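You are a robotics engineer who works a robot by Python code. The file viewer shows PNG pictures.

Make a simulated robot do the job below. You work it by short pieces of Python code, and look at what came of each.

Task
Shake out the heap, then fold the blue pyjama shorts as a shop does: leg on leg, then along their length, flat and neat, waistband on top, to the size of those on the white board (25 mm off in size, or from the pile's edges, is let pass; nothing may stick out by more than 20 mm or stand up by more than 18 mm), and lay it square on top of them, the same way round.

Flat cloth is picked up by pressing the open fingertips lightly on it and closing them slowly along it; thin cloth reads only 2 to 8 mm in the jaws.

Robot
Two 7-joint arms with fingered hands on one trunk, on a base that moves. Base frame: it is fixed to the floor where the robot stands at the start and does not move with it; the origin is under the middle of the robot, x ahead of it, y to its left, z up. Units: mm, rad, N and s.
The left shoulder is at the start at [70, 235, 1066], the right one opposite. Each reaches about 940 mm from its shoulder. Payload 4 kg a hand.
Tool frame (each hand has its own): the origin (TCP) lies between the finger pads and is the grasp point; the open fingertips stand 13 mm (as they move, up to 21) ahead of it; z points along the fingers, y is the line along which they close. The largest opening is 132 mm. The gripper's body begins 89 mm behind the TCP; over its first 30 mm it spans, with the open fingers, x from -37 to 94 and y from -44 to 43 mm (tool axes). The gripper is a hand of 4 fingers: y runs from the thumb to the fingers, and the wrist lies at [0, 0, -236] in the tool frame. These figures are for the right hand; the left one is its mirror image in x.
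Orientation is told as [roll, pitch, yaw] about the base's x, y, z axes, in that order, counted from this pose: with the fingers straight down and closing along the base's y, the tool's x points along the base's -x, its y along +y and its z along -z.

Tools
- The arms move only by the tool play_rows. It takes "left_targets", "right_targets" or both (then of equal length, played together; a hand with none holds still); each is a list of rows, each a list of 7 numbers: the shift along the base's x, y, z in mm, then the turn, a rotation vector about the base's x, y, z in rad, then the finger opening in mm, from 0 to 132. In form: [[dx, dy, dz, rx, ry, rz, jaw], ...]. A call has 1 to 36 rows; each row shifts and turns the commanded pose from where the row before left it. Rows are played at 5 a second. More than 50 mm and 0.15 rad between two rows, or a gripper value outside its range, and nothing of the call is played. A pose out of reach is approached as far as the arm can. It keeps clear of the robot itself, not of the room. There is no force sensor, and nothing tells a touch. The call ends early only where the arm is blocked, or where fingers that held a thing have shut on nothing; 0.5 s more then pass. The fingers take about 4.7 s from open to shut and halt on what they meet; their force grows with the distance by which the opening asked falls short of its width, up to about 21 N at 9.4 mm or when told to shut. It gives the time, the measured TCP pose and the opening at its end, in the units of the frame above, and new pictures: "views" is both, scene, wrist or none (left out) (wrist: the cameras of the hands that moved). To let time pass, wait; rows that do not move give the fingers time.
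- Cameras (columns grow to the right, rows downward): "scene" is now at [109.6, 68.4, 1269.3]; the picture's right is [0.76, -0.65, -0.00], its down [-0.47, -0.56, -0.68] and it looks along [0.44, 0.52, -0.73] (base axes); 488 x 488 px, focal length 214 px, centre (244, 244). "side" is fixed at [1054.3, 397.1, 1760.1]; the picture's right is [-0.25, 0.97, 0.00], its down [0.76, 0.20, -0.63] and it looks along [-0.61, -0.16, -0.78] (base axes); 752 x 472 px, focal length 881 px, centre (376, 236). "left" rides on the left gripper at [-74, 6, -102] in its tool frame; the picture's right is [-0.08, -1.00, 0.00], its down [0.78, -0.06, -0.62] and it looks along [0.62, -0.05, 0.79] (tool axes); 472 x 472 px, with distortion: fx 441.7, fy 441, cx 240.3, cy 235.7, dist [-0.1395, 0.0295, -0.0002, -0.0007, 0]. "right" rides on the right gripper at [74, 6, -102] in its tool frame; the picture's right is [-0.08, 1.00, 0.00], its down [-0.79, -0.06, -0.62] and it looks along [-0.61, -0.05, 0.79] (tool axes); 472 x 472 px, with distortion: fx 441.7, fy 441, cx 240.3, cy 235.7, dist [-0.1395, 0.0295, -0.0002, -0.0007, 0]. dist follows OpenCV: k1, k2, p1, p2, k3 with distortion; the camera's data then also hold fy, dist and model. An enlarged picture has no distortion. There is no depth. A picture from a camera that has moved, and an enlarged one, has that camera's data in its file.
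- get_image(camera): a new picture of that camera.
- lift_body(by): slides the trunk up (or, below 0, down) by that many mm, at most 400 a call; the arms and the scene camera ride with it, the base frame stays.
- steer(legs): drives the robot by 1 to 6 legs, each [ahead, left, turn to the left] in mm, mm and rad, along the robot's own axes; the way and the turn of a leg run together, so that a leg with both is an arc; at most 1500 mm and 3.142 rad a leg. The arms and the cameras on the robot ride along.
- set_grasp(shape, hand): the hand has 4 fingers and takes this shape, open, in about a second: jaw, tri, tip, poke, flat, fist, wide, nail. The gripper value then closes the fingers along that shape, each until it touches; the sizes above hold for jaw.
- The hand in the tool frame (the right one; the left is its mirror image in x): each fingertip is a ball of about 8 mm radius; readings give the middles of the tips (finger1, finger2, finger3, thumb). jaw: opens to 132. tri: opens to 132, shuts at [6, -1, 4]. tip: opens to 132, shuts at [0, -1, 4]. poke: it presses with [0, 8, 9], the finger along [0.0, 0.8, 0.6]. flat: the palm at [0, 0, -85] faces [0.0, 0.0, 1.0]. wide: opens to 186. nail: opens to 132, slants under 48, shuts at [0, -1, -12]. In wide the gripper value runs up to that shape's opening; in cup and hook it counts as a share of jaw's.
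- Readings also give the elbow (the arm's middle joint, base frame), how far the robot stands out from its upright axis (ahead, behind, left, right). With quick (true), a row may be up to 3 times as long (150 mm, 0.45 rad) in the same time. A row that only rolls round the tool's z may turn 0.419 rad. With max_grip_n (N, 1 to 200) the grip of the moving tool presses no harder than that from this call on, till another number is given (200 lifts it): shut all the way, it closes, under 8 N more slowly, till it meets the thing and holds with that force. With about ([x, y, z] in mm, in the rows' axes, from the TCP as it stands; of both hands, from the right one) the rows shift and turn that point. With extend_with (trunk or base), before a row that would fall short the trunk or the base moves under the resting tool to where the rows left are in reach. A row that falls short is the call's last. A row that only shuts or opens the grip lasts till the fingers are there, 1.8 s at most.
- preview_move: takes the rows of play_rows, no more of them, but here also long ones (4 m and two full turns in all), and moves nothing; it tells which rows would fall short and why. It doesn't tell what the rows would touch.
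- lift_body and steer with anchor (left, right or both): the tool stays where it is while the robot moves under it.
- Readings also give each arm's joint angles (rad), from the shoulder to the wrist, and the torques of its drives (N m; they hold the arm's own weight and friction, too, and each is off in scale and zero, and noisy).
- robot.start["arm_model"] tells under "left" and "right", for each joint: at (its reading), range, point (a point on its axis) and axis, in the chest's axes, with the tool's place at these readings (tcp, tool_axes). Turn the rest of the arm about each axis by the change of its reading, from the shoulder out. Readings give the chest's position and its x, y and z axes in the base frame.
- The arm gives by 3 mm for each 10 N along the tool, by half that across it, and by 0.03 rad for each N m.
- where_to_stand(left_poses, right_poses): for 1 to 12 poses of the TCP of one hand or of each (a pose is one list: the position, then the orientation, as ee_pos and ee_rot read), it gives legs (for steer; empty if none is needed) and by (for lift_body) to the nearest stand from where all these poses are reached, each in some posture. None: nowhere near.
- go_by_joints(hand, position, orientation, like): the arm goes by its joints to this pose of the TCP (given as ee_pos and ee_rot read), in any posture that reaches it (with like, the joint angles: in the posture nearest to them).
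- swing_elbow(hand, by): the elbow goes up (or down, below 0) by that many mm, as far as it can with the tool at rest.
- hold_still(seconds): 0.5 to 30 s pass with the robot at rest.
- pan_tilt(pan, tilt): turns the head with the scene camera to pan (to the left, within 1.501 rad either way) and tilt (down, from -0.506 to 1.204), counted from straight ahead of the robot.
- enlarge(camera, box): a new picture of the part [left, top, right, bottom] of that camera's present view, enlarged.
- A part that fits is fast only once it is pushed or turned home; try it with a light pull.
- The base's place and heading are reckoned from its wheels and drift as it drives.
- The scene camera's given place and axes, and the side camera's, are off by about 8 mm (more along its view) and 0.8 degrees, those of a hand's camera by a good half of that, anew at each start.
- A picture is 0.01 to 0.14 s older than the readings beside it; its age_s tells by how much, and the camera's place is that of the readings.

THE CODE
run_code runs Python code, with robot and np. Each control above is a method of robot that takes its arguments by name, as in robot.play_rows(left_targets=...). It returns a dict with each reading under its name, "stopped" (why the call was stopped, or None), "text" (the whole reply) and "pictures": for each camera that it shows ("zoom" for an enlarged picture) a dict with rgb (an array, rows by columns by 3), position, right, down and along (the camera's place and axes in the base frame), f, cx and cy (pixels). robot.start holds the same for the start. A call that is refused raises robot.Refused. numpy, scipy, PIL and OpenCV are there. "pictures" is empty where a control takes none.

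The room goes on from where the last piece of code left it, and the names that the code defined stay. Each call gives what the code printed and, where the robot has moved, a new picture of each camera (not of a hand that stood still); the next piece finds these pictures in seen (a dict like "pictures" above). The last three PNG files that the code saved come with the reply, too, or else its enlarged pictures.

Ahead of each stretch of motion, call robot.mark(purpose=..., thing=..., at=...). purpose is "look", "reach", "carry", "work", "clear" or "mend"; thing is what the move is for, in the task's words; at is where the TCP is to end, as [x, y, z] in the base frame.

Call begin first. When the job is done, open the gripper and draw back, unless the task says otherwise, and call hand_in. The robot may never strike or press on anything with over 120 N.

Request:
begin()

```text
The code runs in /workdir/runs/start0.
time: 0.0
left_ee_pos: [404.2, 412.5, 1038.6]
left_ee_rot: [-0.003, -0.007, -0.009]
left_gripper_width: 132.0
left_shape: jaw
left_fingertips: [[-22.3, 74.3, 5.0], [0.2, 74.3, 4.5], [23.5, 74.0, 5.4], [0.3, -76.5, 3.7]]
left_joint angles: [0.0, 2.443, 0.239, 1.925, -1.363, 0.876, -2.581]
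left_joint torques: [8.91, 9.38, 6.42, -4.88, 0.06, -0.11, -0.11]
left_elbow: [100.2, 453.0, 1336.9]
right_ee_pos: [524.9, 31.9, 1016.3]
right_ee_rot: [0.0, -0.002, 0.004]
right_gripper_width: 132.0
right_shape: jaw
right_fingertips: [[22.8, 73.4, 5.4], [-0.2, 73.0, 4.0], [-23.5, 73.6, 5.7], [0.2, -75.5, 4.2]]
right_joint angles: [2.457, -0.059, -2.115, 1.347, -1.22, 0.986, 1.332]
right_joint torques: [17.97, 6.21, 4.33, -5.7, -0.03, 0.06, 0.0]
right_elbow: [301.1, -187.8, 1324.2]
trunk travel left (down, up): [-546.0, 394.0]
robot x, y, heading: [-3.6, 2.9, 0.002]
stands out: [580.0, 290.0, 540.0, 300.0]
chest position: [3.0, 1.6, 1066.0]
chest axes: [[1.0, 0.0, -0.0028], [0.0, 1.0, -0.0017], [0.0028, 0.0017, 1.0]]
head pan, tilt: [0.869, 0.82]
at 0 s; pictures: scene, right, left, side
```

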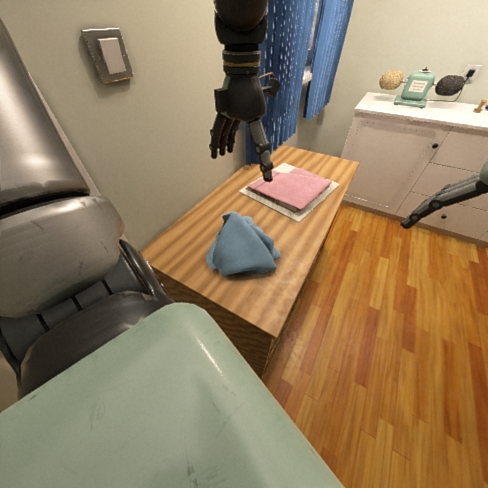

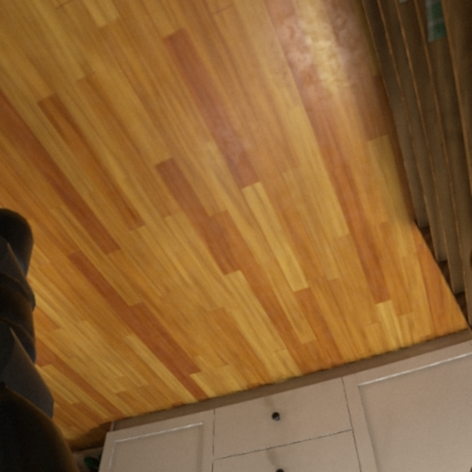

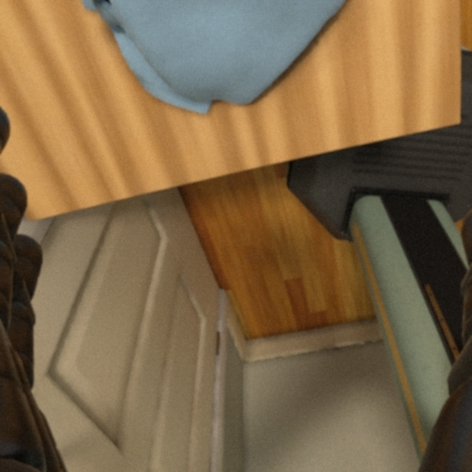

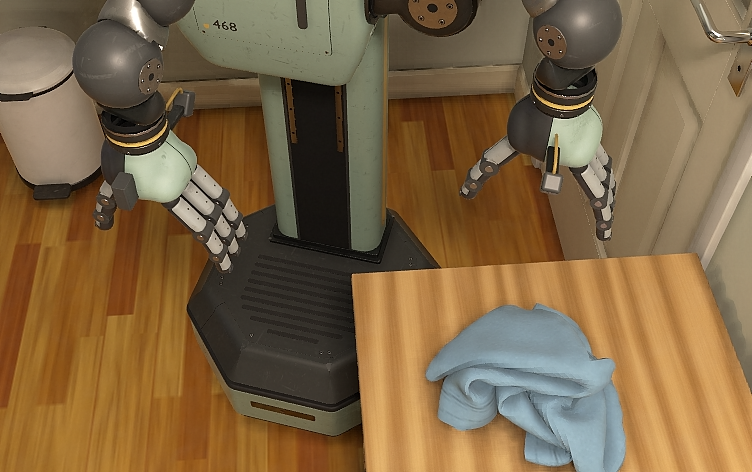

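```python
import json
print(robot.start.keys())
for k,v in robot.start.items():
    if k not in('pictures','text'): print(k,v)
for k,p in robot.start['pictures'].items():
    print(k,{a:b for a,b in p.items() if a!='rgb'})
r=robot.enlarge(camera='scene',box=[180,130,380,330])
print(r['text'])
from PIL import Image
Image.fromarray(r['pictures']['zoom']['rgb']).save('z1.png')
print({a:b for a,b in r['pictures']['zoom'].items() if a!='rgb'})
r=robot.enlarge(camera='scene',box=[230,150,350,230])
Image.fromarray(r['pictures']['zoom']['rgb']).save('z2.png')
r=robot.enlarge(camera='side',box=[400,270,660,472])
Image.fromarray(r['pictures']['zoom']['rgb']).save('z3.png')
```

```text
dict_keys(['stopped', 'text', 'time', 'left_ee_pos', 'left_ee_rot', 'left_gripper_width', 'left_shape', 'left_fingertips', 'left_joint angles', 'left_joint torques', 'left_elbow', 'right_ee_pos', 'right_ee_rot', 'right_gripper_width', 'right_shape', 'right_fingertips', 'right_joint angles', 'right_joint torques', 'right_elbow', 'trunk travel left (down, up)', 'robot x, y, heading', 'stands out', 'chest position', 'chest axes', 'head pan, tilt', 'pictures', 'arm_model'])
stopped None
time 0.0
left_ee_pos [404.2, 412.5, 1038.6]
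left_ee_rot [-0.003, -0.007, -0.009]
left_gripper_width 132.0
left_shape jaw
left_fingertips [[-22.3, 74.3, 5.0], [0.2, 74.3, 4.5], [23.5, 74.0, 5.4], [0.3, -76.5, 3.7]]
left_joint angles [0.0, 2.443, 0.239, 1.925, -1.363, 0.876, -2.581]
left_joint torques [8.91, 9.38, 6.42, -4.88, 0.06, -0.11, -0.11]
left_elbow [100.2, 453.0, 1336.9]
right_ee_pos [524.9, 31.9, 1016.3]
right_ee_rot [0.0, -0.002, 0.004]
right_gripper_width 132.0
right_shape jaw
right_fingertips [[22.8, 73.4, 5.4], [-0.2, 73.0, 4.0], [-23.5, 73.6, 5.7], [0.2, -75.5, 4.2]]
right_joint angles [2.457, -0.059, -2.115, 1.347, -1.22, 0.986, 1.332]
right_joint torques [17.97, 6.21, 4.33, -5.7, -0.03, 0.06, 0.0]
right_elbow [301.1, -187.8, 1324.2]
trunk travel left (down, up) [-546.0, 394.0]
robot x, y, heading [-3.6, 2.9, 0.002]
stands out [580.0, 290.0, 540.0, 300.0]
chest position [3.0, 1.6, 1066.0]
chest axes [[1.0, 0.0, -0.0028], [0.0, 1.0, -0.0017], [0.0028, 0.0017, 1.0]]
head pan, tilt [0.869, 0.82]
arm_model {'left': {'at': [0.00087, 2.44276, 0.23859, 1.92562, -1.3638, 0.8765, -2.58187], 'range': [[-1.15192, 2.96706], [-0.40143, 2.56563], [-2.56563, 2.56563], [0.03491, 2.51327], [-1.46608, 1.46608], [-2.00713, 2.00713], [-3.00197, 3.00197]], 'point': [[67.0, 160.5, 0.7], [67.0, 233.7, 0.9], [66.7, 300.6, 80.8], [96.5, 451.1, 272.0], [362.4, 357.9, 262.5], [395.5, 408.8, 212.7], [396.1, 408.8, 157.7]], 'axis': [[0.0, -1.0, -0.0017], [1.0, 0.0, 0.0037], [0.0028, -0.642, -0.7667], [0.2386, 0.745, -0.623], [-0.3347, -0.5391, -0.7729], [-0.8431, 0.5377, -0.0099], [-0.012, -0.0005, 0.9999]], 'slides': [False, False, False, False, False, False, False], 'tcp': [398.3, 408.9, -23.6], 'tool_axes': [[-0.9999, 0.0079, -0.012], [0.0079, 1.0, 0.0006], [0.012, 0.0005, -0.9999]]}, 'right': {'at': [2.45707, -0.06021, -2.11447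, 1.34739, -1.22016, 0.98559, 1.33081], 'range': [[-1.15192, 2.96706], [-0.40143, 2.56563], [-2.56563, 2.56563], [0.03491, 2.51327], [-1.46608, 1.46608], [-2.00713, 2.00713], [-3.00197, 3.00197]], 'point': [[67.0, -164.0, 0.2], [67.0, -237.3, 0.1], [132.6, -231.1, 80.9], [297.1, -190.0, 257.9], [453.7, 43.0, 232.7], [517.6, 27.9, 189.7], [518.0, 28.0, 134.7]], 'axis': [[0.0, -1.0, -0.0017], [0.7765, 0.001, -0.6301], [0.629, 0.0588, 0.7752], [-0.6841, 0.5155, 0.5159], [0.5315, -0.1321, 0.8367], [0.2342, 0.9722, 0.0047], [0.0067, 0.0033, -1.0]], 'slides': [False, False, False, False, False, False, False], 'tcp': [519.2, 28.6, -46.6], 'tool_axes': [[-1.0, -0.0036, -0.0067], [-0.0036, 1.0, 0.0032], [0.0067, 0.0033, -1.0]]}}
scene {'position': array([ 109.6,   68.4, 1269.3]), 'right': array([ 0.7641, -0.6451, -0.0011]), 'down': array([-0.4736, -0.5598, -0.68  ]), 'along': array([ 0.4381,  0.5201, -0.7332]), 'f': 213.5, 'cx': 244.0, 'cy': 244.0, 'age_s': 0.033}
right {'position': array([ 450.6,   37.7, 1118.4]), 'right': array([ 7.540e-02,  9.972e-01, -3.000e-04]), 'down': array([ 0.7838, -0.0592,  0.6182]), 'along': array([ 0.6164, -0.0468, -0.7861]), 'f': 441.7, 'cx': 240.3, 'cy': 235.7, 'fy': 441.0, 'dist': array([-0.1395,  0.0295, -0.0002, -0.0007,  0.    ]), 'model': 'radial', 'age_s': 0.037}
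left {'position': array([ 477.1,  417.7, 1140.7]), 'right': array([ 0.068 , -0.9977,  0.0037]), 'down': array([-0.7898, -0.0516,  0.6111]), 'along': array([-0.6096, -0.0444, -0.7915]), 'f': 441.7, 'cx': 240.3, 'cy': 235.7, 'fy': 441.0, 'dist': array([-0.1395,  0.0295, -0.0002, -0.0007,  0.    ]), 'model': 'radial', 'age_s': 0.052}
side {'position': array([1054.3,  397.1, 1760.1]), 'right': array([-0.2501,  0.9682,  0.    ]), 'down': array([ 0.755 ,  0.195 , -0.6261]), 'along': array([-0.6062, -0.1566, -0.7797]), 'f': 880.8, 'cx': 376.0, 'cy': 236.0, 'age_s': 0.036}
2.44 times; it has an f, cx and cy of its own
{'position': array([ 109.6,   68.4, 1269.3]), 'right': array([ 0.7641, -0.6451, -0.0011]), 'down': array([-0.4736, -0.5598, -0.68  ]), 'along': array([ 0.4381,  0.5201, -0.7332]), 'f': 520.9, 'cx': 156.2, 'cy': 278.2, 'age_s': 0.033}
at 0 s; pictures: z1.png, z2.png, z3.png
```

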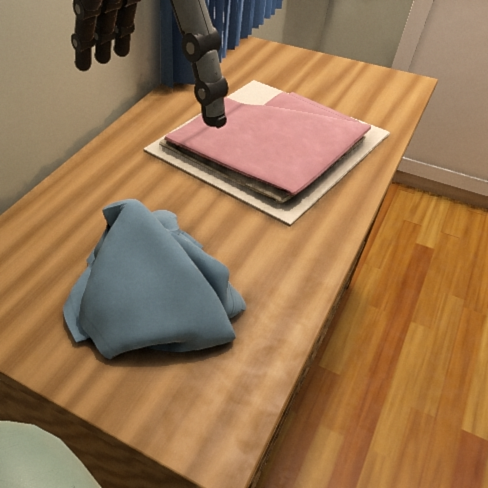

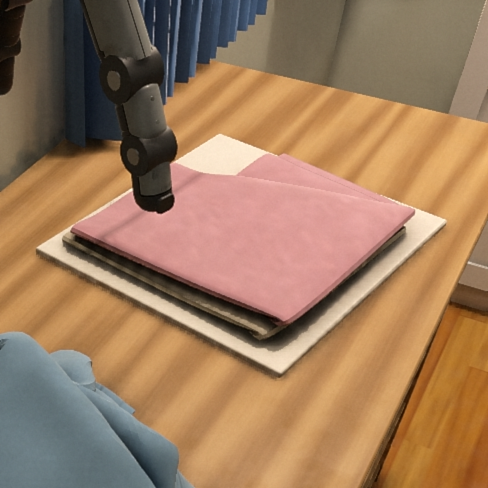

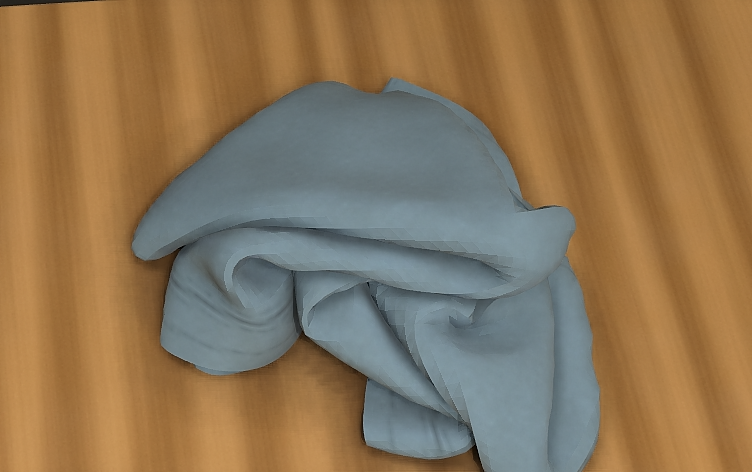

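```python
import cv2
from PIL import Image, ImageDraw
def ray(p,u,v):
    if 'dist' in p:
        K=np.array([[p['f'],0,p['cx']],[0,p.get('fy',p['f']),p['cy']],[0,0,1]])
        x,y=cv2.undistortPoints(np.array([[[u,v]]],float),K,np.array(p['dist'],float))[0,0]
    else:
        x=(u-p['cx'])/p['f'];y=(v-p['cy'])/p['f']
    d=np.array(p['along'])+x*np.array(p['right'])+y*np.array(p['down'])
    return np.array(p['position'],float),d/np.linalg.norm(d)
def onz(p,u,v,z):
    o,d=ray(p,u,v);return o+d*(z-o[2])/d[2]
def tri(*obs):
    A=np.zeros((3,3));b=np.zeros(3);R=[ray(*o) for o in obs]
    for o,d in R:
        M=np.eye(3)-np.outer(d,d);A+=M;b+=M@o
    X=np.linalg.solve(A,b)
    return X.round(1),[round(float(np.linalg.norm(np.cross(X-o,d))),1) for o,d in R]
def proj(p,X):
    X=np.atleast_2d(np.array(X,float))-p['position']
    x=X@p['right'];y=X@p['down'];z=X@p['along'];x=x/z;y=y/z
    if 'dist' in p:
        k1,k2,p1,p2,k3=p['dist'];r2=x*x+y*y;s=1+k1*r2+k2*r2*r2+k3*r2**3
        x,y=x*s+2*p1*x*y+p2*(r2+2*x*x),y*s+p1*(r2+2*y*y)+2*p2*x*y
    return np.stack([p['cx']+p['f']*x,p['cy']+p.get('fy',p['f'])*y],1)
def zoom(cam,box,name=None):
    z=robot.enlarge(camera=cam,box=list(box))['pictures']['zoom']
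    if name: Image.fromarray(z['rgb']).save(name)
    return z
P0=robot.start['pictures']
print(tri((P0['scene'],278,337),(P0['side'],352,273)))
print(tri((P0['scene'],278,337),(P0['side'],352,273),(P0['left'],461,123)))
print(tri((P0['side'],696,253),(P0['left'],33,218)))
for z in (700,720,740,760):
    print(z,[onz(P0['scene'],u,v,z).round() for u,v in [(278,337),(140,250),(359,162),(288,146)]],[onz(P0['side'],u,v,z).round() for u,v in [(352,273),(696,253)]])
```

```text
(array([305.8, 165.7, 696.9]), [0.9, 0.9])
(array([307.2, 164.4, 698.9]), [1.7, 2.5, 3.4])
(array([133.3, 665.2, 685.6]), [4.0, 4.0])
700 [array([305., 164., 700.]), array([149., 688., 700.]), array([1352.,  535.,  700.]), array([1208.,  939.,  700.])] [array([308., 167., 700.]), array([141., 663., 700.])]
720 [array([298., 161., 720.]), array([148., 667., 720.]), array([1309.,  519.,  720.]), array([1170.,  908.,  720.])] [array([322., 172., 720.]), array([158., 658., 720.])]
740 [array([291., 158., 740.]), array([147., 645., 740.]), array([1265.,  503.,  740.]), array([1131.,  878.,  740.])] [array([336., 176., 740.]), array([175., 653., 740.])]
760 [array([284., 154., 760.]), array([145., 623., 760.]), array([1221.,  486.,  760.]), array([1092.,  847.,  760.])] [array([350., 180., 760.]), array([192., 648., 760.])]
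at 0 s; pictures: none, as the robot has not moved
```

```python
zs=zoom('scene',[230,150,350,230])
print({a:b for a,b in zs.items() if a!='rgb'})
A=np.array([306,166.]);th=np.radians(19)
def uv(X): 
    d=np.array(X[:2])-A
    return np.array([d[0]*np.cos(th)+d[1]*np.sin(th),-d[0]*np.sin(th)+d[1]*np.cos(th)]).round()
print('board',[uv(onz(zs,u,v,703)) for u,v in [(36,250),(281,374),(447,221),(219,134)]])
print('pink',[uv(onz(zs,u,v,730)) for u,v in [(71,229),(285,320),(415,211),(281,154),(238,175),(176,163)]])
print('heap',[uv(onz(P0['side'],u,v,710)) for u,v in [(426,376),(538,304),(625,430),(440,420),(530,460)]])
print('floor',[onz(P0['scene'],u,v,0).round() for u,v in [(345,203),(488,240),(270,378)]])
print('floor right cam',[onz(P0['right'],u,v,0).round() for u,v in [(110,425),(470,328),(412,225),(360,0)]])
print('floor side cam',[onz(P0['side'],u,v,0).round() for u,v in [(188,300),(240,410),(335,436),(420,232),(50,195),(200,108),(520,85),(560,250)]])
```

```text
{'position': array([ 109.6,   68.4, 1269.3]), 'right': array([ 0.7641, -0.6451, -0.0011]), 'down': array([-0.4736, -0.5598, -0.68  ]), 'along': array([ 0.4381,  0.5201, -0.7332]), 'f': 868.1, 'cx': 56.9, 'cy': 463.6, 'age_s': 0.033}
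board [array([509., 434.]), array([449., 114.]), array([814.,  43.]), array([877., 366.])]
pink [array([531., 400.]), array([497., 133.]), array([767.,  76.]), array([816., 259.]), array([739., 285.]), array([727., 363.])]
heap [array([190.,  90.]), array([ 86., 264.]), array([290., 338.]), array([257., 100.]), array([321., 207.])]
floor [array([1984.,  747.,    0.]), array([2432., -295.,    0.]), array([366., 167.,   0.])]
floor right cam [array([2518., -793.,    0.]), array([1876.,  869.,    0.]), array([1325.,  528.,    0.]), array([644., 306.,   0.])]
floor side cam [array([  -8., -347.,    0.]), array([ 239., -124.,    0.]), array([246.,  97.,   0.]), array([-355.,  150.,    0.]), array([-233., -832.,    0.]), array([-648., -570.,    0.]), array([-978.,  314.,    0.]), array([-387.,  506.,    0.])]
at 0 s; pictures: 005_zoom.png
```

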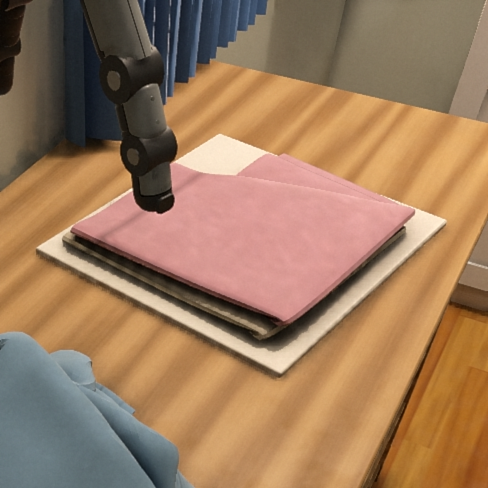

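```python
z=zoom('side',[420,345,545,445],'z1.png')
z=zoom('side',[505,372,635,472],'z2.png')
z=zoom('scene',[200,205,285,290],'z3.png')
print([onz(P0['right'],u,v,0).round() for u,v in [(0,0),(0,236),(60,440),(240,0),(240,236)]])
print([onz(P0['scene'],u,v,0).round() for u,v in [(487,487),(487,300),(350,487),(487,400)]])
```

```text
[array([ 564., -550.,    0.]), array([1268., -834.,    0.]), array([ 2690., -1132.,     0.]), array([629.,  24.,   0.]), array([1329.,  -30.,    0.])]
[array([ 756., -648.,    0.]), array([1755., -434.,    0.]), array([ 344., -300.,    0.]), array([1101., -574.,    0.])]
at 0 s; pictures: z1.png, z2.png, z3.png
```

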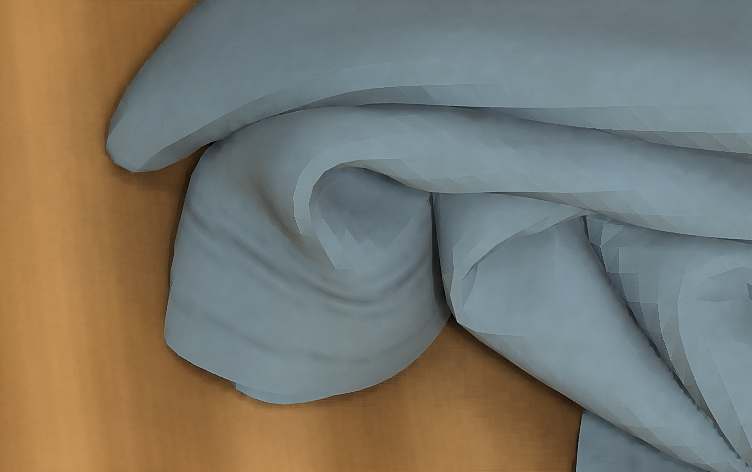

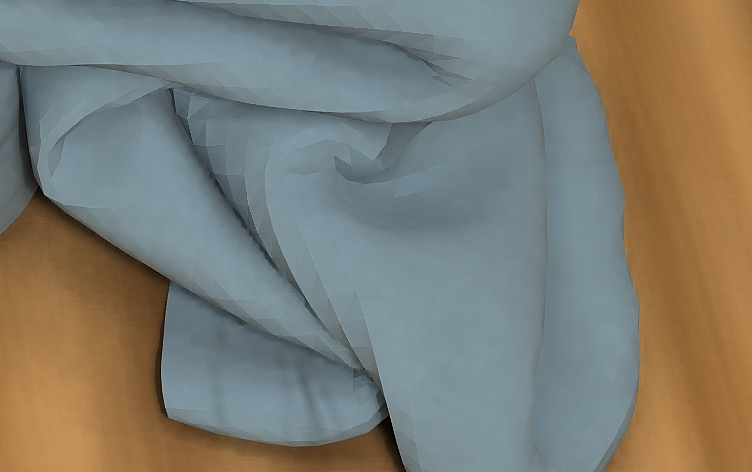

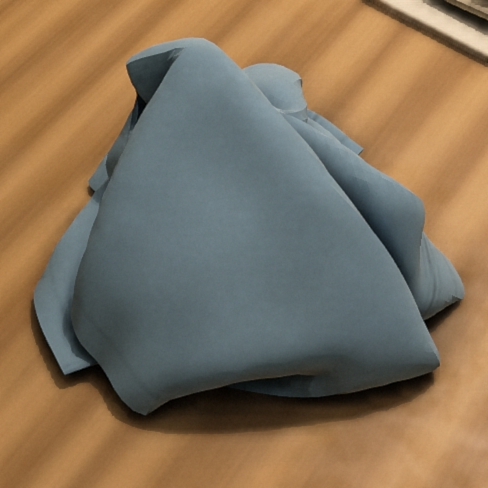

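```python
def fromuv(u,v,z=None):
    p=A+u*np.array([np.cos(th),np.sin(th)])+v*np.array([-np.sin(th),np.cos(th)])
    return p if z is None else np.array([p[0],p[1],z])
T=fromuv(250,-345)-np.array([-3.6,2.9]);t=np.radians(109)-0.002
C=T/2+np.array([-T[1],T[0]])/(2*np.tan(t/2))
print(T,C)
robot.mark(purpose='reach',thing='blue pyjama shorts (heap)',at=[*fromuv(290,150,1016).round().tolist()])
r=robot.steer(legs=[[float(t*C[1]),float(-t*C[0]),float(t)]])
print(r['text'])
r=robot.pan_tilt(pan=-0.15,tilt=0.95)
print(uv(r['robot x, y, heading']))
```

```text
[658.30065719 -81.71186997] [358.35427073 194.42168509]
time: 5.1
left_ee_pos: [147.7, 166.1, 1038.4]
left_ee_rot: [-0.004, -0.005, 1.878]
left_gripper_width: 132.0
left_shape: jaw
left_fingertips: [[-22.3, 74.3, 5.0], [0.2, 74.3, 4.5], [23.5, 74.0, 5.4], [0.3, -76.5, 3.7]]
left_joint angles: [0.0, 2.443, 0.237, 1.923, -1.365, 0.878, -2.585]
left_joint torques: [8.35, 10.14, 7.0, -5.12, 0.19, -0.04, -0.09]
left_elbow: [203.1, -135.1, 1337.1]
right_ee_pos: [471.4, 398.8, 1016.4]
right_ee_rot: [-0.002, 0.0, 1.89]
right_gripper_width: 132.0
right_shape: jaw
right_fingertips: [[22.8, 73.4, 5.4], [-0.2, 73.0, 4.0], [-23.5, 73.6, 5.7], [0.2, -75.5, 4.2]]
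right_joint angles: [2.457, -0.063, -2.115, 1.346, -1.222, 0.988, 1.33]
right_joint torques: [16.7, 6.88, 3.32, -5.49, 0.07, 0.04, 0.0]
right_elbow: [750.2, 254.0, 1323.9]
trunk travel left (down, up): [-546.0, 394.0]
robot x, y, heading: [665.1, -87.0, 1.887]
stands out: [580.0, 290.0, 540.0, 300.0]
chest position: [662.5, -87.8, 1066.1]
chest axes: [[-0.3103, 0.9506, -0.0025], [-0.9506, -0.3103, -0.0019], [-0.0026, 0.0018, 1.0]]
head pan, tilt: [0.869, 0.82]
cut short: leg 1
[ 257. -356.]
at 7 s; pictures: scene, right, left, side
```

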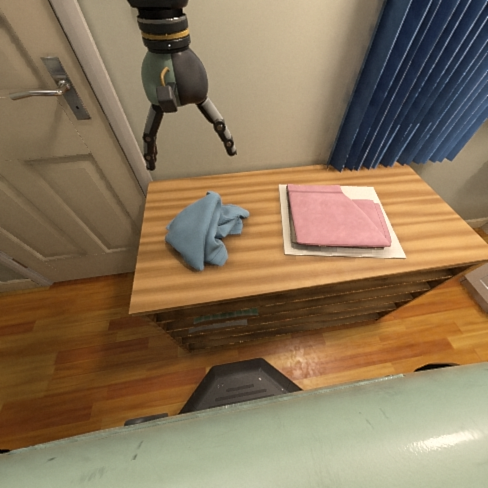

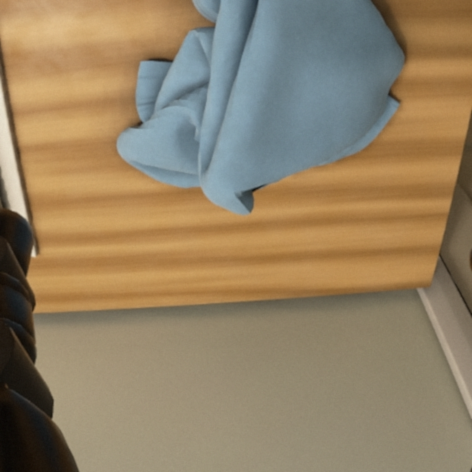

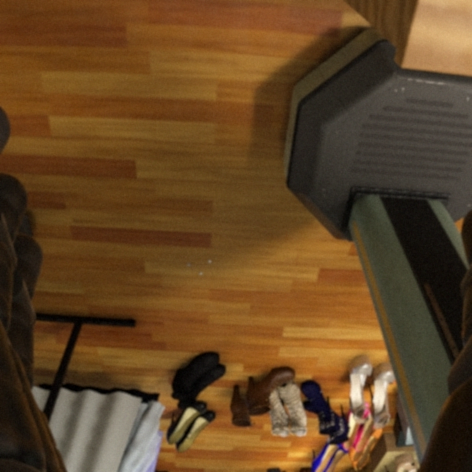

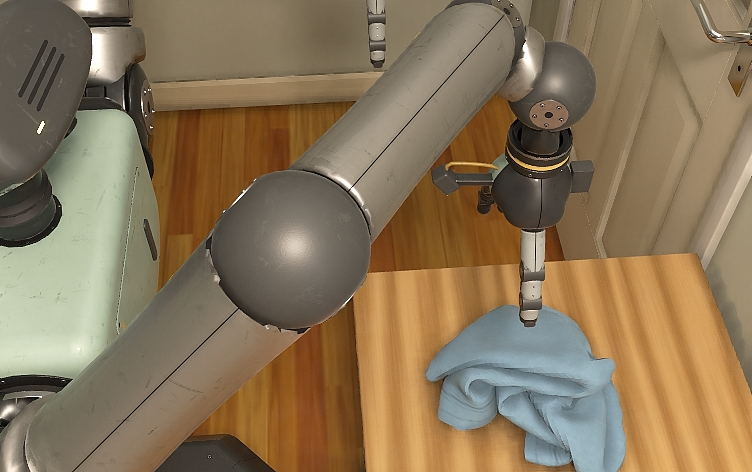

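```python
S1=dict(seen)
print(r['text'])
for k,p in S1.items(): print(k,{a:b for a,b in p.items() if a!='rgb'})
sc=S1['scene']
print('table',[uv(onz(sc,u,v,697)) for u,v in [(129,314),(149,181),(408,165),(487,260)]])
print('table bottom',[uv(onz(sc,u,v,0)) for u,v in [(190,352),(378,320)]])
for z in (100,150,200): print('base',z,[uv(onz(sc,u,v,z)) for u,v in [(213,366),(262,358),(302,391),(181,412)]])
zp=zoom('scene',[270,155,415,300],'z1.png')
zh=zoom('scene',[160,180,260,280],'z2.png')
zb=zoom('scene',[150,280,330,420],'z3.png')
```

```text
time: 6.7
left_ee_pos: [147.7, 166.8, 1038.7]
left_ee_rot: [-0.004, -0.005, 1.878]
left_gripper_width: 132.0
left_shape: jaw
left_fingertips: [[-22.3, 74.3, 5.0], [0.2, 74.3, 4.5], [23.5, 74.0, 5.4], [0.3, -76.5, 3.7]]
left_joint angles: [0.0, 2.443, 0.237, 1.923, -1.363, 0.878, -2.583]
left_joint torques: [8.78, 9.55, 6.36, -4.88, 0.11, -0.06, -0.1]
left_elbow: [203.1, -135.1, 1337.1]
right_ee_pos: [472.1, 399.1, 1016.3]
right_ee_rot: [-0.002, 0.0, 1.89]
right_gripper_width: 132.0
right_shape: jaw
right_fingertips: [[22.8, 73.4, 5.4], [-0.2, 73.0, 4.0], [-23.5, 73.6, 5.7], [0.2, -75.5, 4.2]]
right_joint angles: [2.457, -0.063, -2.115, 1.346, -1.222, 0.988, 1.33]
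right_joint torques: [17.88, 5.65, 3.73, -5.61, -0.02, 0.08, 0.0]
right_elbow: [749.9, 254.0, 1322.9]
trunk travel left (down, up): [-546.0, 394.0]
robot x, y, heading: [665.0, -87.0, 1.887]
stands out: [580.0, 290.0, 540.0, 300.0]
chest position: [662.6, -87.5, 1066.1]
chest axes: [[-0.3102, 0.9507, -0.0028], [-0.9507, -0.3102, -0.0016], [-0.0024, 0.0022, 1.0]]
head pan, tilt: [-0.15, 0.948]
scene {'position': array([ 633.7,   38.4, 1258.7]), 'right': array([0.9862, 0.1654, 0.002 ]), 'down': array([ 0.1357, -0.802 , -0.5817]), 'along': array([-0.0946,  0.574 , -0.8134]), 'f': 213.5, 'cx': 244.0, 'cy': 244.0, 'age_s': 0.033}
right {'position': array([ 489.6,  327.8, 1118.4]), 'right': array([-0.9714, -0.2375, -0.0018]), 'down': array([-0.1881,  0.7646,  0.6164]), 'along': array([-0.1449,  0.599 , -0.7875]), 'f': 441.7, 'cx': 240.3, 'cy': 235.7, 'fy': 441.0, 'dist': array([-0.1395,  0.0295, -0.0002, -0.0007,  0.    ]), 'model': 'radial', 'age_s': 0.036}
left {'position': array([ 119.1,  234.4, 1140.5]), 'right': array([0.9273, 0.3742, 0.005 ]), 'down': array([ 0.2929, -0.7339,  0.6129]), 'along': array([ 0.2331, -0.5669, -0.7901]), 'f': 441.7, 'cx': 240.3, 'cy': 235.7, 'fy': 441.0, 'dist': array([-0.1395,  0.0295, -0.0002, -0.0007,  0.    ]), 'model': 'radial', 'age_s': 0.051}
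side {'position': array([1054.3,  397.1, 1760.1]), 'right': array([-0.2501,  0.9682,  0.    ]), 'down': array([ 0.755 ,  0.195 , -0.6261]), 'along': array([-0.6062, -0.1566, -0.7797]), 'f': 880.8, 'cx': 376.0, 'cy': 236.0, 'age_s': 0.035}
table [array([ 2., -4.]), array([  4., 545.]), array([1120.,  473.]), array([1064.,  -13.])]
table bottom [array([19., 10.]), array([1.095e+03, 1.000e+00])]
base 100 [array([145., -87.]), array([381., -92.]), array([ 530., -250.]), array([  -3., -236.])]
base 150 [array([151., -93.]), array([377., -98.]), array([ 519., -249.]), array([   8., -235.])]
base 200 [array([156., -99.]), array([ 372., -104.]), array([ 507., -248.]), array([  20., -235.])]
at 7 s; pictures: z1.png, z2.png, z3.png
```

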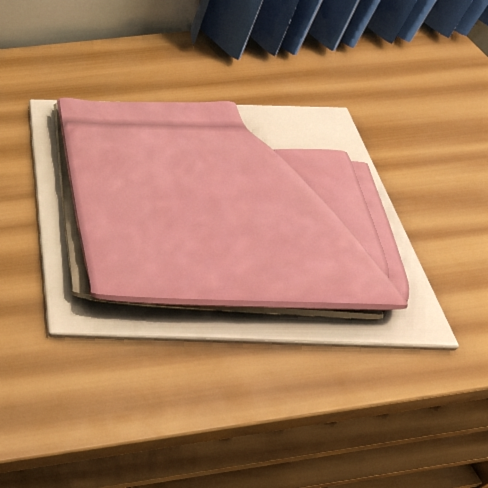

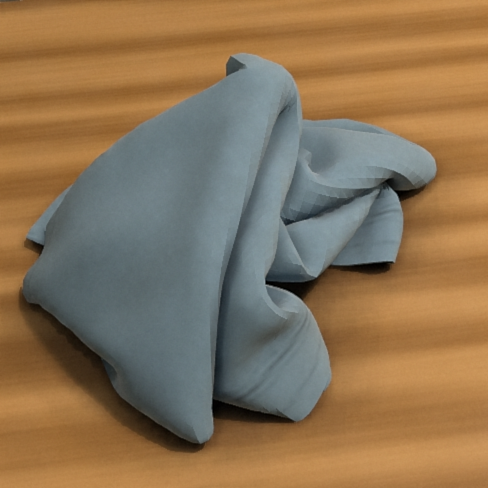

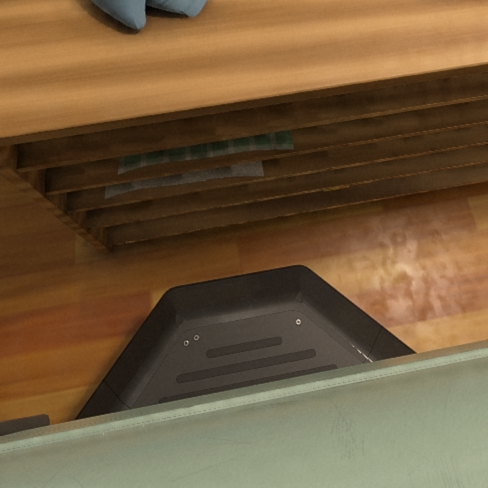

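```python
pairs={'FL':((71,229),(59,99)),'NL':((285,320),(91,294)),'NR':((415,211),(407,305)),'hem':((281,154),(368,162)),'WR':((176,163),(236,102)),
'bFL':((36,250),(30,100)),'bNL':((281,374),(49,334)),'bNR':((447,221),(458,346)),'bFR':((219,134),(347,107))}
for k,(a,b) in pairs.items():
    X,e=tri((zs,*a),(zp,*b));print(k,X,uv(X),e, uv(onz(zp,*b,703 if k[0]=='b' else 725)))
z=zoom('scene',[275,175,355,255],'z1.png')
z=zoom('scene',[325,180,405,260],'z2.png')
z=zoom('right',[100,0,330,230],'z3.png')
```

```text
FL [691.  732.2 716.6] [548. 410.] [0.6, 0.6] [544. 399.]
NL [732.3 450.6 727.9] [496. 130.] [3.4, 3.4] [495. 128.]
NR [1022.5  493.4  718.4] [784.  76.] [2.9, 2.9] [775.  69.]
hem [1036.8  704.6  701.2] [866. 271.] [2.6, 2.6] [838. 247.]
WR [893.3 761.4 716.7] [749. 372.] [0.8, 0.8] [741. 361.]
bFL [659.1 758.3 689.4] [527. 445.] [0.1, 0.1] [520. 429.]
bNL [700.6 421.6 694.8] [456. 113.] [2.6, 2.6] [452. 106.]
bNR [1079.2  476.1  690.2] [832.  41.] [3.4, 3.4] [816.  32.]
bFR [1041.1  817.2  685.9] [907. 376.] [1.7, 1.7] [886. 356.]
at 7 s; pictures: z1.png, z2.png, z3.png
```

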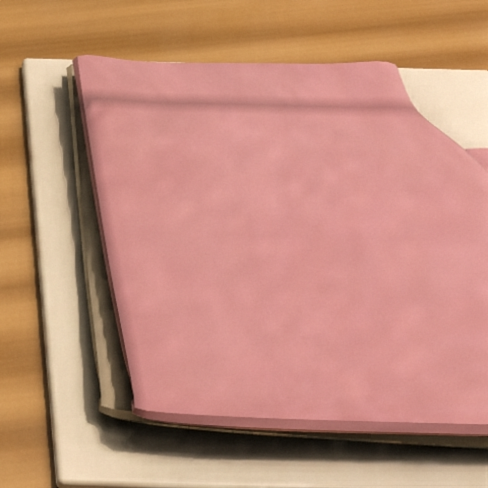

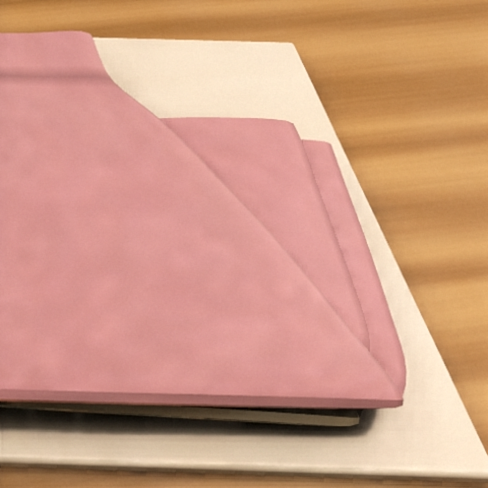

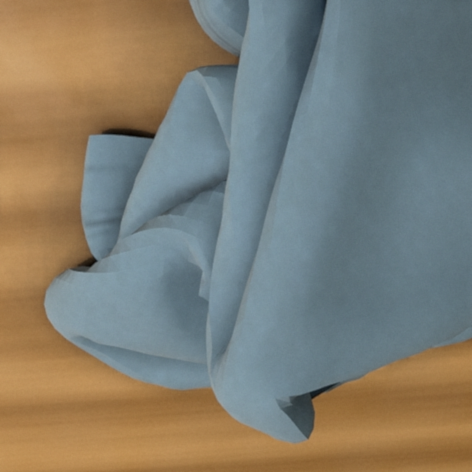

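```python
def ortho(p,u0,u1,v0,v1,z,s=2.0,grid=50,name=None):
    us=np.arange(u0,u1,1/s);vs=np.arange(v1,v0,-1/s)
    U,V=np.meshgrid(us,vs)
    X=np.stack([A[0]+U*np.cos(th)-V*np.sin(th),A[1]+U*np.sin(th)+V*np.cos(th),np.full_like(U,z)],-1).reshape(-1,3)
    q=proj(p,X).reshape(*U.shape,2).astype(np.float32)
    im=cv2.remap(np.ascontiguousarray(p['rgb']),q[...,0]-0.5,q[...,1]-0.5,cv2.INTER_CUBIC)
    im=Image.fromarray(im);d=ImageDraw.Draw(im,'RGBA')
    if grid:
        for u in range(int(np.ceil(u0/grid)*grid),int(u1),grid):
            d.line([((u-u0)*s,0),((u-u0)*s,im.size[1])],fill=(255,255,255,70));d.text(((u-u0)*s+2,2),str(u),fill=(255,255,0,255))
        for v in range(int(np.ceil(v0/grid)*grid),int(v1),grid):
            d.line([(0,(v1-v)*s),(im.size[0],(v1-v)*s)],fill=(255,255,255,70));d.text((2,(v1-v)*s+2),str(v),fill=(255,255,0,255))
    if name: im.save(name)
    return im
def hcat(ims,name):
    W=sum(i.size[0] for i in ims);H=max(i.size[1] for i in ims);o=Image.new('RGB',(W,H));x=0
    for i in ims:o.paste(i,(x,0));x+=i.size[0]
    o.save(name)
z1=zoom('scene',[190,190,270,270]);z2=zoom('side',[410,340,620,472]);z3=zoom('right',[100,0,300,200])
hcat([ortho(z,190,400,60,320,701,s=2.5,grid=25) for z in (z1,z2,z3)],'o1.png')
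hcat([Image.fromarray(z['rgb']) for z in (z1,z2,z3)],'o2.png')
```

```text
at 7 s; pictures: o1.png, o2.png
```

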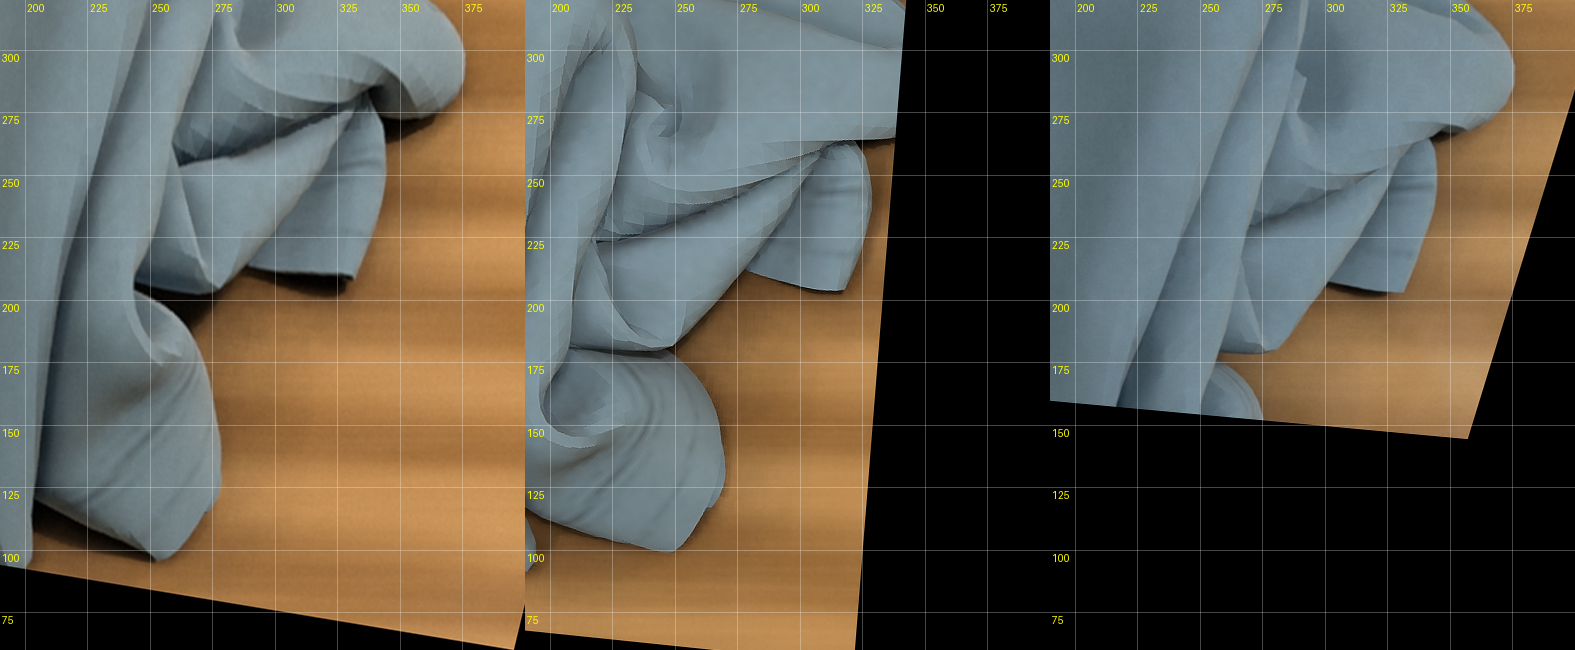

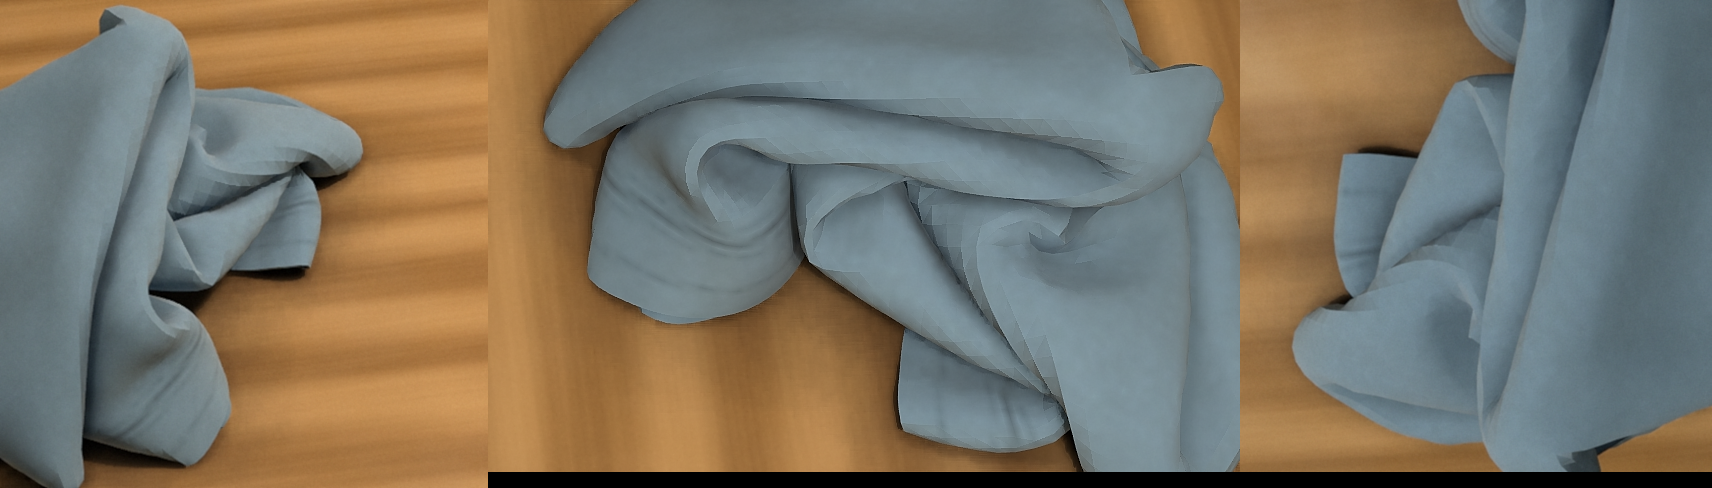

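```python
from scipy.spatial.transform import Rotation as Rot, Slerp
from scipy.interpolate import CubicSpline, PchipInterpolator
R0=np.diag([-1.,1,-1]);RT=Rot.from_euler('z',th).as_matrix()
def Rof(rpy): return Rot.from_euler('xyz',rpy).as_matrix()@R0
def rpyof(R): return Rot.from_matrix(R@R0).as_euler('xyz')
def W(p): return fromuv(p[0],p[1],p[2])
def Tb(X): 
    X=np.array(X,float);return np.r_[(RT.T@(X-np.r_[A,0]))]
def ori(psi,fwd=0,right=0):
    # table frame: yaw psi (0: thumb->fingers along +v), then fingers tipped forward (+v) and to the right (+u), degrees
    return RT@Rot.from_euler('y',-right,degrees=True).as_matrix()@Rot.from_euler('x',fwd,degrees=True).as_matrix()@Rot.from_euler('z',psi,degrees=True).as_matrix()@R0
last=r
CMD={h:[np.array(last[h+'_ee_pos'],float),Rof(last[h+'_ee_rot']),132.] for h in('left','right')}
def sync(h=None):
    for k in ([h] if h else ('left','right')):
        CMD[k][0]=np.array(last[k+'_ee_pos'],float);CMD[k][1]=Rof(last[k+'_ee_rot'])
def dense(h,wps,m=200):
    # wps: (uvz or None, R or None, jaw or None); a smooth path through them, one unit of parameter each
    P=[CMD[h][0]];Rs=[CMD[h][1]];J=[CMD[h][2]]
    for p,R,j in wps:
        P.append(P[-1] if p is None else W(p));Rs.append(Rs[-1] if R is None else R);J.append(J[-1] if j is None else j)
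    return np.array(P),Rot.from_matrix(np.array(Rs)),np.array(J,float)
def plan(left=None,right=None,step=40,rstep=0.12,n=None,ease=True):
    D={h:dense(h,w) for h,w in(('left',left),('right',right)) if w}
    K=len(next(iter(D.values()))[0])
    seg=np.zeros(K-1)
    for P,R,J in D.values():
        assert len(P)==K
        seg=np.maximum(seg,np.maximum(np.linalg.norm(np.diff(P,axis=0),axis=1)/step,(R[1:]*R[:-1].inv()).magnitude()/rstep))
    seg=np.maximum(seg,0.05);s=np.r_[0,np.cumsum(seg)]
    N=n or max(1,int(np.ceil(s[-1]+(1.5 if ease and s[-1]>2 else 0))))
    while True:
        w=np.ones(N)
        if ease and N>=4: w[0]=w[-1]=0.4;w[1]=w[-2]=0.85
        t=np.r_[0,np.cumsum(w)]/w.sum()*s[-1];t[-1]=s[-1]
        out={};ok=True
        for h,(P,R,J) in D.items():
            Pt=Tb3(P);p=W3(PchipInterpolator(s,Pt)(t)) if K>2 else P[0]+np.outer(t/s[-1],P[1]-P[0])
            Rr=Slerp(s,R)(t);j=np.interp(t,s,J)
            rows=np.c_[np.diff(p,axis=0),(Rr[1:]*Rr[:-1].inv()).as_rotvec(),j[1:]]
            if np.linalg.norm(rows[:,:3],axis=1).max()>49.5 or np.linalg.norm(rows[:,3:6],axis=1).max()>0.148: ok=False
            out[h]=rows
        if ok: return out
        N+=1
def Tb3(P): return (np.array(P)-np.r_[A,0])@RT
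def W3(P): return np.array(P)@RT.T+np.r_[A,0]
def show(r):
    print('t',r['time'],'stopped',r['stopped'],[l for l in r['text'].split('\n') if ':' not in l or l.split(':')[0] not in robot.start])
    for h in('left','right'):
        R=Rof(r[h+'_ee_rot']);e=np.array(r[h+'_ee_pos'])-CMD[h][0]
        print(h,Tb(r[h+'_ee_pos']).round(1),'err',(RT.T@e).round(1),'rerr',round(Rot.from_matrix(R@CMD[h][1].T).magnitude(),3),'w',r[h+'_gripper_width'],'q',np.round(r[h+'_joint angles'],2),'elb',Tb(r[h+'_elbow']).round())
        print('   tips',r[h+'_fingertips'],'tq',r[h+'_joint torques'])
    print('chest',Tb(r['chest position']).round(1),'hd',round(np.degrees(r['robot x, y, heading'][2]-th),1))
def play(rows,views='none',quiet=False,**kw):
    global last
    N=len(next(iter(rows.values())))
    for i in range(0,N,36):
        a={h+'_targets':np.round(v[i:i+36],5).tolist() for h,v in rows.items()}
        if views!='none' and i+36>=N: a['views']=views
        last=robot.play_rows(**a,**kw)
        for h,v in rows.items():
            for row in v[i:i+36]:
                CMD[h][0]=CMD[h][0]+row[:3];CMD[h][1]=Rot.from_rotvec(row[3:6]).as_matrix()@CMD[h][1];CMD[h][2]=float(row[6])
        if last['stopped']: print('STOPPED',last['stopped']);break
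    if not quiet: show(last)
    return last
def prev(rows):
    r=robot.preview_move(**{h+'_targets':np.round(v[:36],5).tolist() for h,v in rows.items()});print(len(next(iter(rows.values()))),'rows:',r['text']);return r
def mark(purpose,thing,p): robot.mark(purpose=purpose,thing=thing,at=W(p).round().tolist())
print(Tb(CMD['left'][0]),Tb(CMD['right'][0]))
rows=plan(left=[((150,90,880),ori(225),55)],right=[((326,218,790),ori(170),55)])
prev(rows)
prev(plan(right=[((326,218,790),ori(170),55),((326,218,715),None,None)]))
prev(plan(left=[((150,90,880),ori(225),55),((255,122,780),ori(235),None),((255,122,715),None,None)]))
```

```text
[-149.41513599   52.29385371 1038.7       ] [ 232.94057221  166.32350952 1016.3       ]
22 rows: left hand would fall short: row 21 (row 21: joint 2, 5 at its end (1 is at the shoulder); short by 9.0 mm and 0.052 rad; another posture of the arm reaches the last pose; with extend_with the robot looks for a place from which the rows are in reach)
left fingertips at the last pose, as now bent (base frame): [[476.0, 246.0, 877.0], [486.0, 266.0, 877.0], [496.0, 287.0, 877.0], [351.0, 332.0, 877.0]]
right fingertips at the last pose, as now bent (base frame): [[580.0, 409.0, 787.0], [557.0, 405.0, 787.0], [534.0, 401.0, 787.0], [533.0, 552.0, 787.0]]
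16 rows: every row is in reach
right fingertips at the last pose, as now bent (base frame): [[579.0, 408.0, 711.0], [556.0, 404.0, 711.0], [534.0, 401.0, 711.0], [533.0, 552.0, 712.0]]
27 rows: left hand would fall short: row 21, 22, 23, 24, 25, 27 (row 21: joint 2, 5 at its end (1 is at the shoulder); short by 23.0 mm and 0.087 rad; the last pose is in reach with the trunk moved by 100.0 mm; with extend_with the robot looks for a place from which the rows are in reach)
left fingertips at the last pose, as now bent (base frame): [[573.0, 321.0, 711.0], [580.0, 343.0, 711.0], [586.0, 365.0, 711.0], [436.0, 384.0, 712.0]]
at 7 s; pictures: scene, side
```

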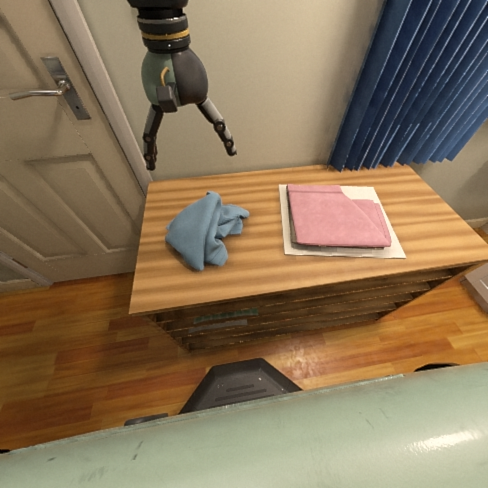

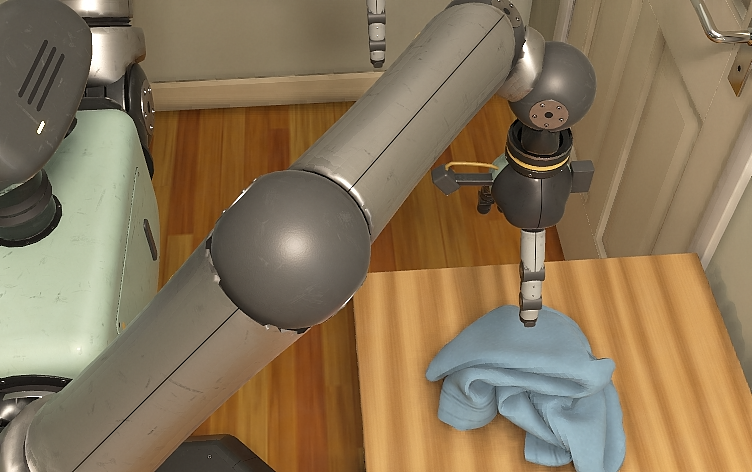

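```python
from scipy.optimize import least_squares
AM=robot.start['arm_model']
def fk(h,q,full=False):
    m=AM[h];R=np.eye(3);t=np.zeros(3);pts=[]
    for i in range(7):
        p=np.array(m['point'][i]);pts.append(R@p+t)
        a=np.array(m['axis'][i]);Ri=Rot.from_rotvec(a/np.linalg.norm(a)*(q[i]-m['at'][i])).as_matrix()
        t=t+R@(p-Ri@p);R=R@Ri
    P=R@np.array(m['tcp'])+t;Rt=R@np.array(m['tool_axes']).T
    return (P,Rt,pts) if full else (P,Rt)
def chest(r=None,dz=0,du=0,dv=0,dyaw=0):
    r=r or last
    return np.array(r['chest position'])+RT@np.array([du,dv,dz]),Rot.from_euler('z',dyaw,degrees=True).as_matrix()@np.array(r['chest axes']).T
for h in('left','right'):
    c,Rc=chest();P,R=fk(h,last[h+'_joint angles']);print(Rc@P+c-last[h+'_ee_pos'],np.abs(Rc@R-Rof(last[h+'_ee_rot'])).max())
def ik(h,p,R,q0,ch=None,wm=3.):
    c,Rc=ch or chest();pt=Rc.T@(W(p)-c);Rt=Rc.T@R;rg=np.array(AM[h]['range']);mid=rg.mean(1);half=(rg[:,1]-rg[:,0])/2
    def f(q):
        P,Rr=fk(h,q);U,_,Vt=np.linalg.svd(Rr@Rt.T)
        return np.r_[P-pt,300*Rot.from_matrix(U@Vt).as_rotvec(),wm*((q-mid)/half)**3]
    s=least_squares(f,np.clip(q0,rg[:,0]+1e-3,rg[:,1]-1e-3),bounds=(rg[:,0],rg[:,1]),max_nfev=60)
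    q=s.x;el=Tb(Rc@fk(h,q,True)[2][3]+c)
    return q,float(np.linalg.norm(s.fun[:6])),float(np.min(np.minimum(q-rg[:,0],rg[:,1]-q))),el
rng=np.random.default_rng(0)
def iks(h,p,R,ch=None,n=12):
    rg=np.array(AM[h]['range']);S=[]
    for i in range(n):
        q,e,m,el=ik(h,p,R,rng.uniform(rg[:,0],rg[:,1])*0.8,ch)
        if e<2 and not any(np.abs(q-s[0]).max()<0.3 for s in S): S.append((q,e,m,el))
    return sorted(S,key=lambda s:-s[2])
for dz in (0,150,300):
    print('dz',dz)
    for h,p,R in(('left',(255,122,715),ori(235)),('right',(326,218,715),ori(170)),('left',(40,150,1230),ori(180,30)),('right',(400,150,1230),ori(180,30)),('left',(40,50,715),ori(180,20)),('right',(400,50,715),ori(180,20))):
        for q,e,m,el in iks(h,p,R,chest(dz=dz),8): print('  ',h,p,q.round(2),round(m,2),el.round())
```

```text
[ 2.24817175 -2.29592719  2.05903436] 0.003914073897225624
[ 2.19802405 -2.68842517  1.38290764] 0.002256347660443985
dz 0
   left (255, 122, 715) [ 1.86  0.14 -2.06  1.74 -1.08  0.21  0.98] 0.38 [   6.   53. 1150.]
   right (326, 218, 715) [ 1.81  0.18 -2.11  1.41 -1.12  0.31 -0.17] 0.35 [ 532.   47. 1133.]
   left (40, 150, 1230) [ 2.97  0.53 -2.18  1.65 -1.44  0.71 -0.62] 0.0 [-129. -210. 1372.]
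   right (400, 150, 1230) [ 2.94  0.35 -2.14  1.62 -1.32  0.77 -0.45] 0.03 [ 589. -210. 1391.]
   left (40, 50, 715) [ 1.85  0.87 -2.13  2.48 -1.2  -0.51 -0.04] 0.04 [-223.  -42. 1116.]
   left (40, 50, 715) [-1.03  2.44  0.66  2.48 -0.92 -0.48 -0.01] 0.03 [-183.  -30. 1187.]
   right (400, 50, 715) [ 1.91  0.47 -2.17  2.4  -1.14 -0.44  0.25] 0.11 [ 633.   14. 1156.]
dz 150
   left (255, 122, 715) [ 1.44  0.13 -2.    1.47 -1.11 -0.09  0.76] 0.36 [  12.   58. 1156.]
   left (255, 122, 715) [ 0.24 -0.08 -0.58  1.59  0.23 -1.84 -1.81] 0.17 [  70. -178.  888.]
   right (326, 218, 715) [ 1.41  0.14 -1.97  1.11 -1.13  0.04 -0.4 ] 0.34 [ 518.   49. 1149.]
   left (40, 150, 1230) [ 2.74  0.77 -2.05  2.1  -1.35  0.39 -0.29] 0.12 [-198. -164. 1459.]
   left (40, 150, 1230) [-0.23  2.45  0.86  2.12 -1.15  0.44 -0.26] 0.11 [-179. -198. 1487.]
   right (400, 150, 1230) [ 2.69  0.55 -1.98  2.04 -1.26  0.41 -0.13] 0.21 [ 652. -148. 1491.]
   right (400, 150, 1230) [-0.54  2.57  1.28  2.03 -1.36  0.37 -0.15] 0.0 [ 660. -129. 1475.]
   left (40, 50, 715) [-0.27  0.17 -0.36  2.16  1.03 -1.48  2.51] 0.36 [ -27. -347.  877.]
   left (40, 50, 715) [ 0.94  0.97 -1.6   2.16 -1.03 -0.89 -0.62] 0.36 [-245. -102. 1086.]
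   right (400, 50, 715) [-0.2   0.19 -0.26  2.12 -0.78 -1.52 -2.06] 0.4 [ 551. -331.  875.]
   right (400, 50, 715) [ 1.24  0.61 -1.94  2.09 -1.12 -0.85 -0.21] 0.34 [ 674.  -14. 1109.]
dz 300
   left (255, 122, 715) [ 0.44 -0.   -0.64  1.   -0.9  -1.24 -0.7 ] 0.4 [  45. -116. 1062.]
   right (326, 218, 715) [ 0.71 -0.05 -0.6   0.54 -0.75 -1.05 -1.8 ] 0.36 [ 463.  -48. 1120.]
   right (326, 218, 715) [ 1.01 -0.38  1.78  0.29  0.94  0.22  1.69] 0.02 [ 398.  -12. 1183.]
   right (326, 218, 715) [ 0.64 -0.39  0.14  0.51  0.79 -1.    2.72] 0.01 [ 369.  -72. 1126.]
   right (326, 218, 715) [ 0.87 -0.4   0.71  0.22  0.95 -0.56  2.38] 0.0 [ 380.  -26. 1172.]
   left (40, 150, 1230) [ 2.42  0.86 -2.06  2.33 -1.27 -0.01 -0.14] 0.18 [-221. -107. 1543.]
   left (40, 150, 1230) [-0.52  2.38  0.83  2.34 -1.07  0.03 -0.11] 0.17 [-200. -130. 1587.]
   right (400, 150, 1230) [ 2.4   0.57 -2.02  2.27 -1.18  0.02  0.06] 0.25 [ 661.  -77. 1584.]
   right (400, 150, 1230) [-0.75  2.57  1.13  2.27 -1.19  0.02  0.05] 0.0 [ 662.  -76. 1582.]
   left (40, 50, 715) [ 0.12  0.78 -0.96  1.75 -0.36 -0.94 -1.69] 0.77 [-202. -231. 1105.]
   left (40, 50, 715) [-0.34 -0.23  0.11  1.75  0.21 -1.03  2.75] 0.17 [  96. -371. 1037.]
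   right (400, 50, 715) [ 0.4   0.65 -1.29  1.69 -0.42 -1.03 -1.44] 0.82 [ 682. -174. 1098.]
   right (400, 50, 715) [-0.32 -0.2  -0.18  1.69  0.48 -0.98  2.74] 0.21 [ 419. -370. 1034.]
at 7 s; pictures: none, as the robot has not moved
```

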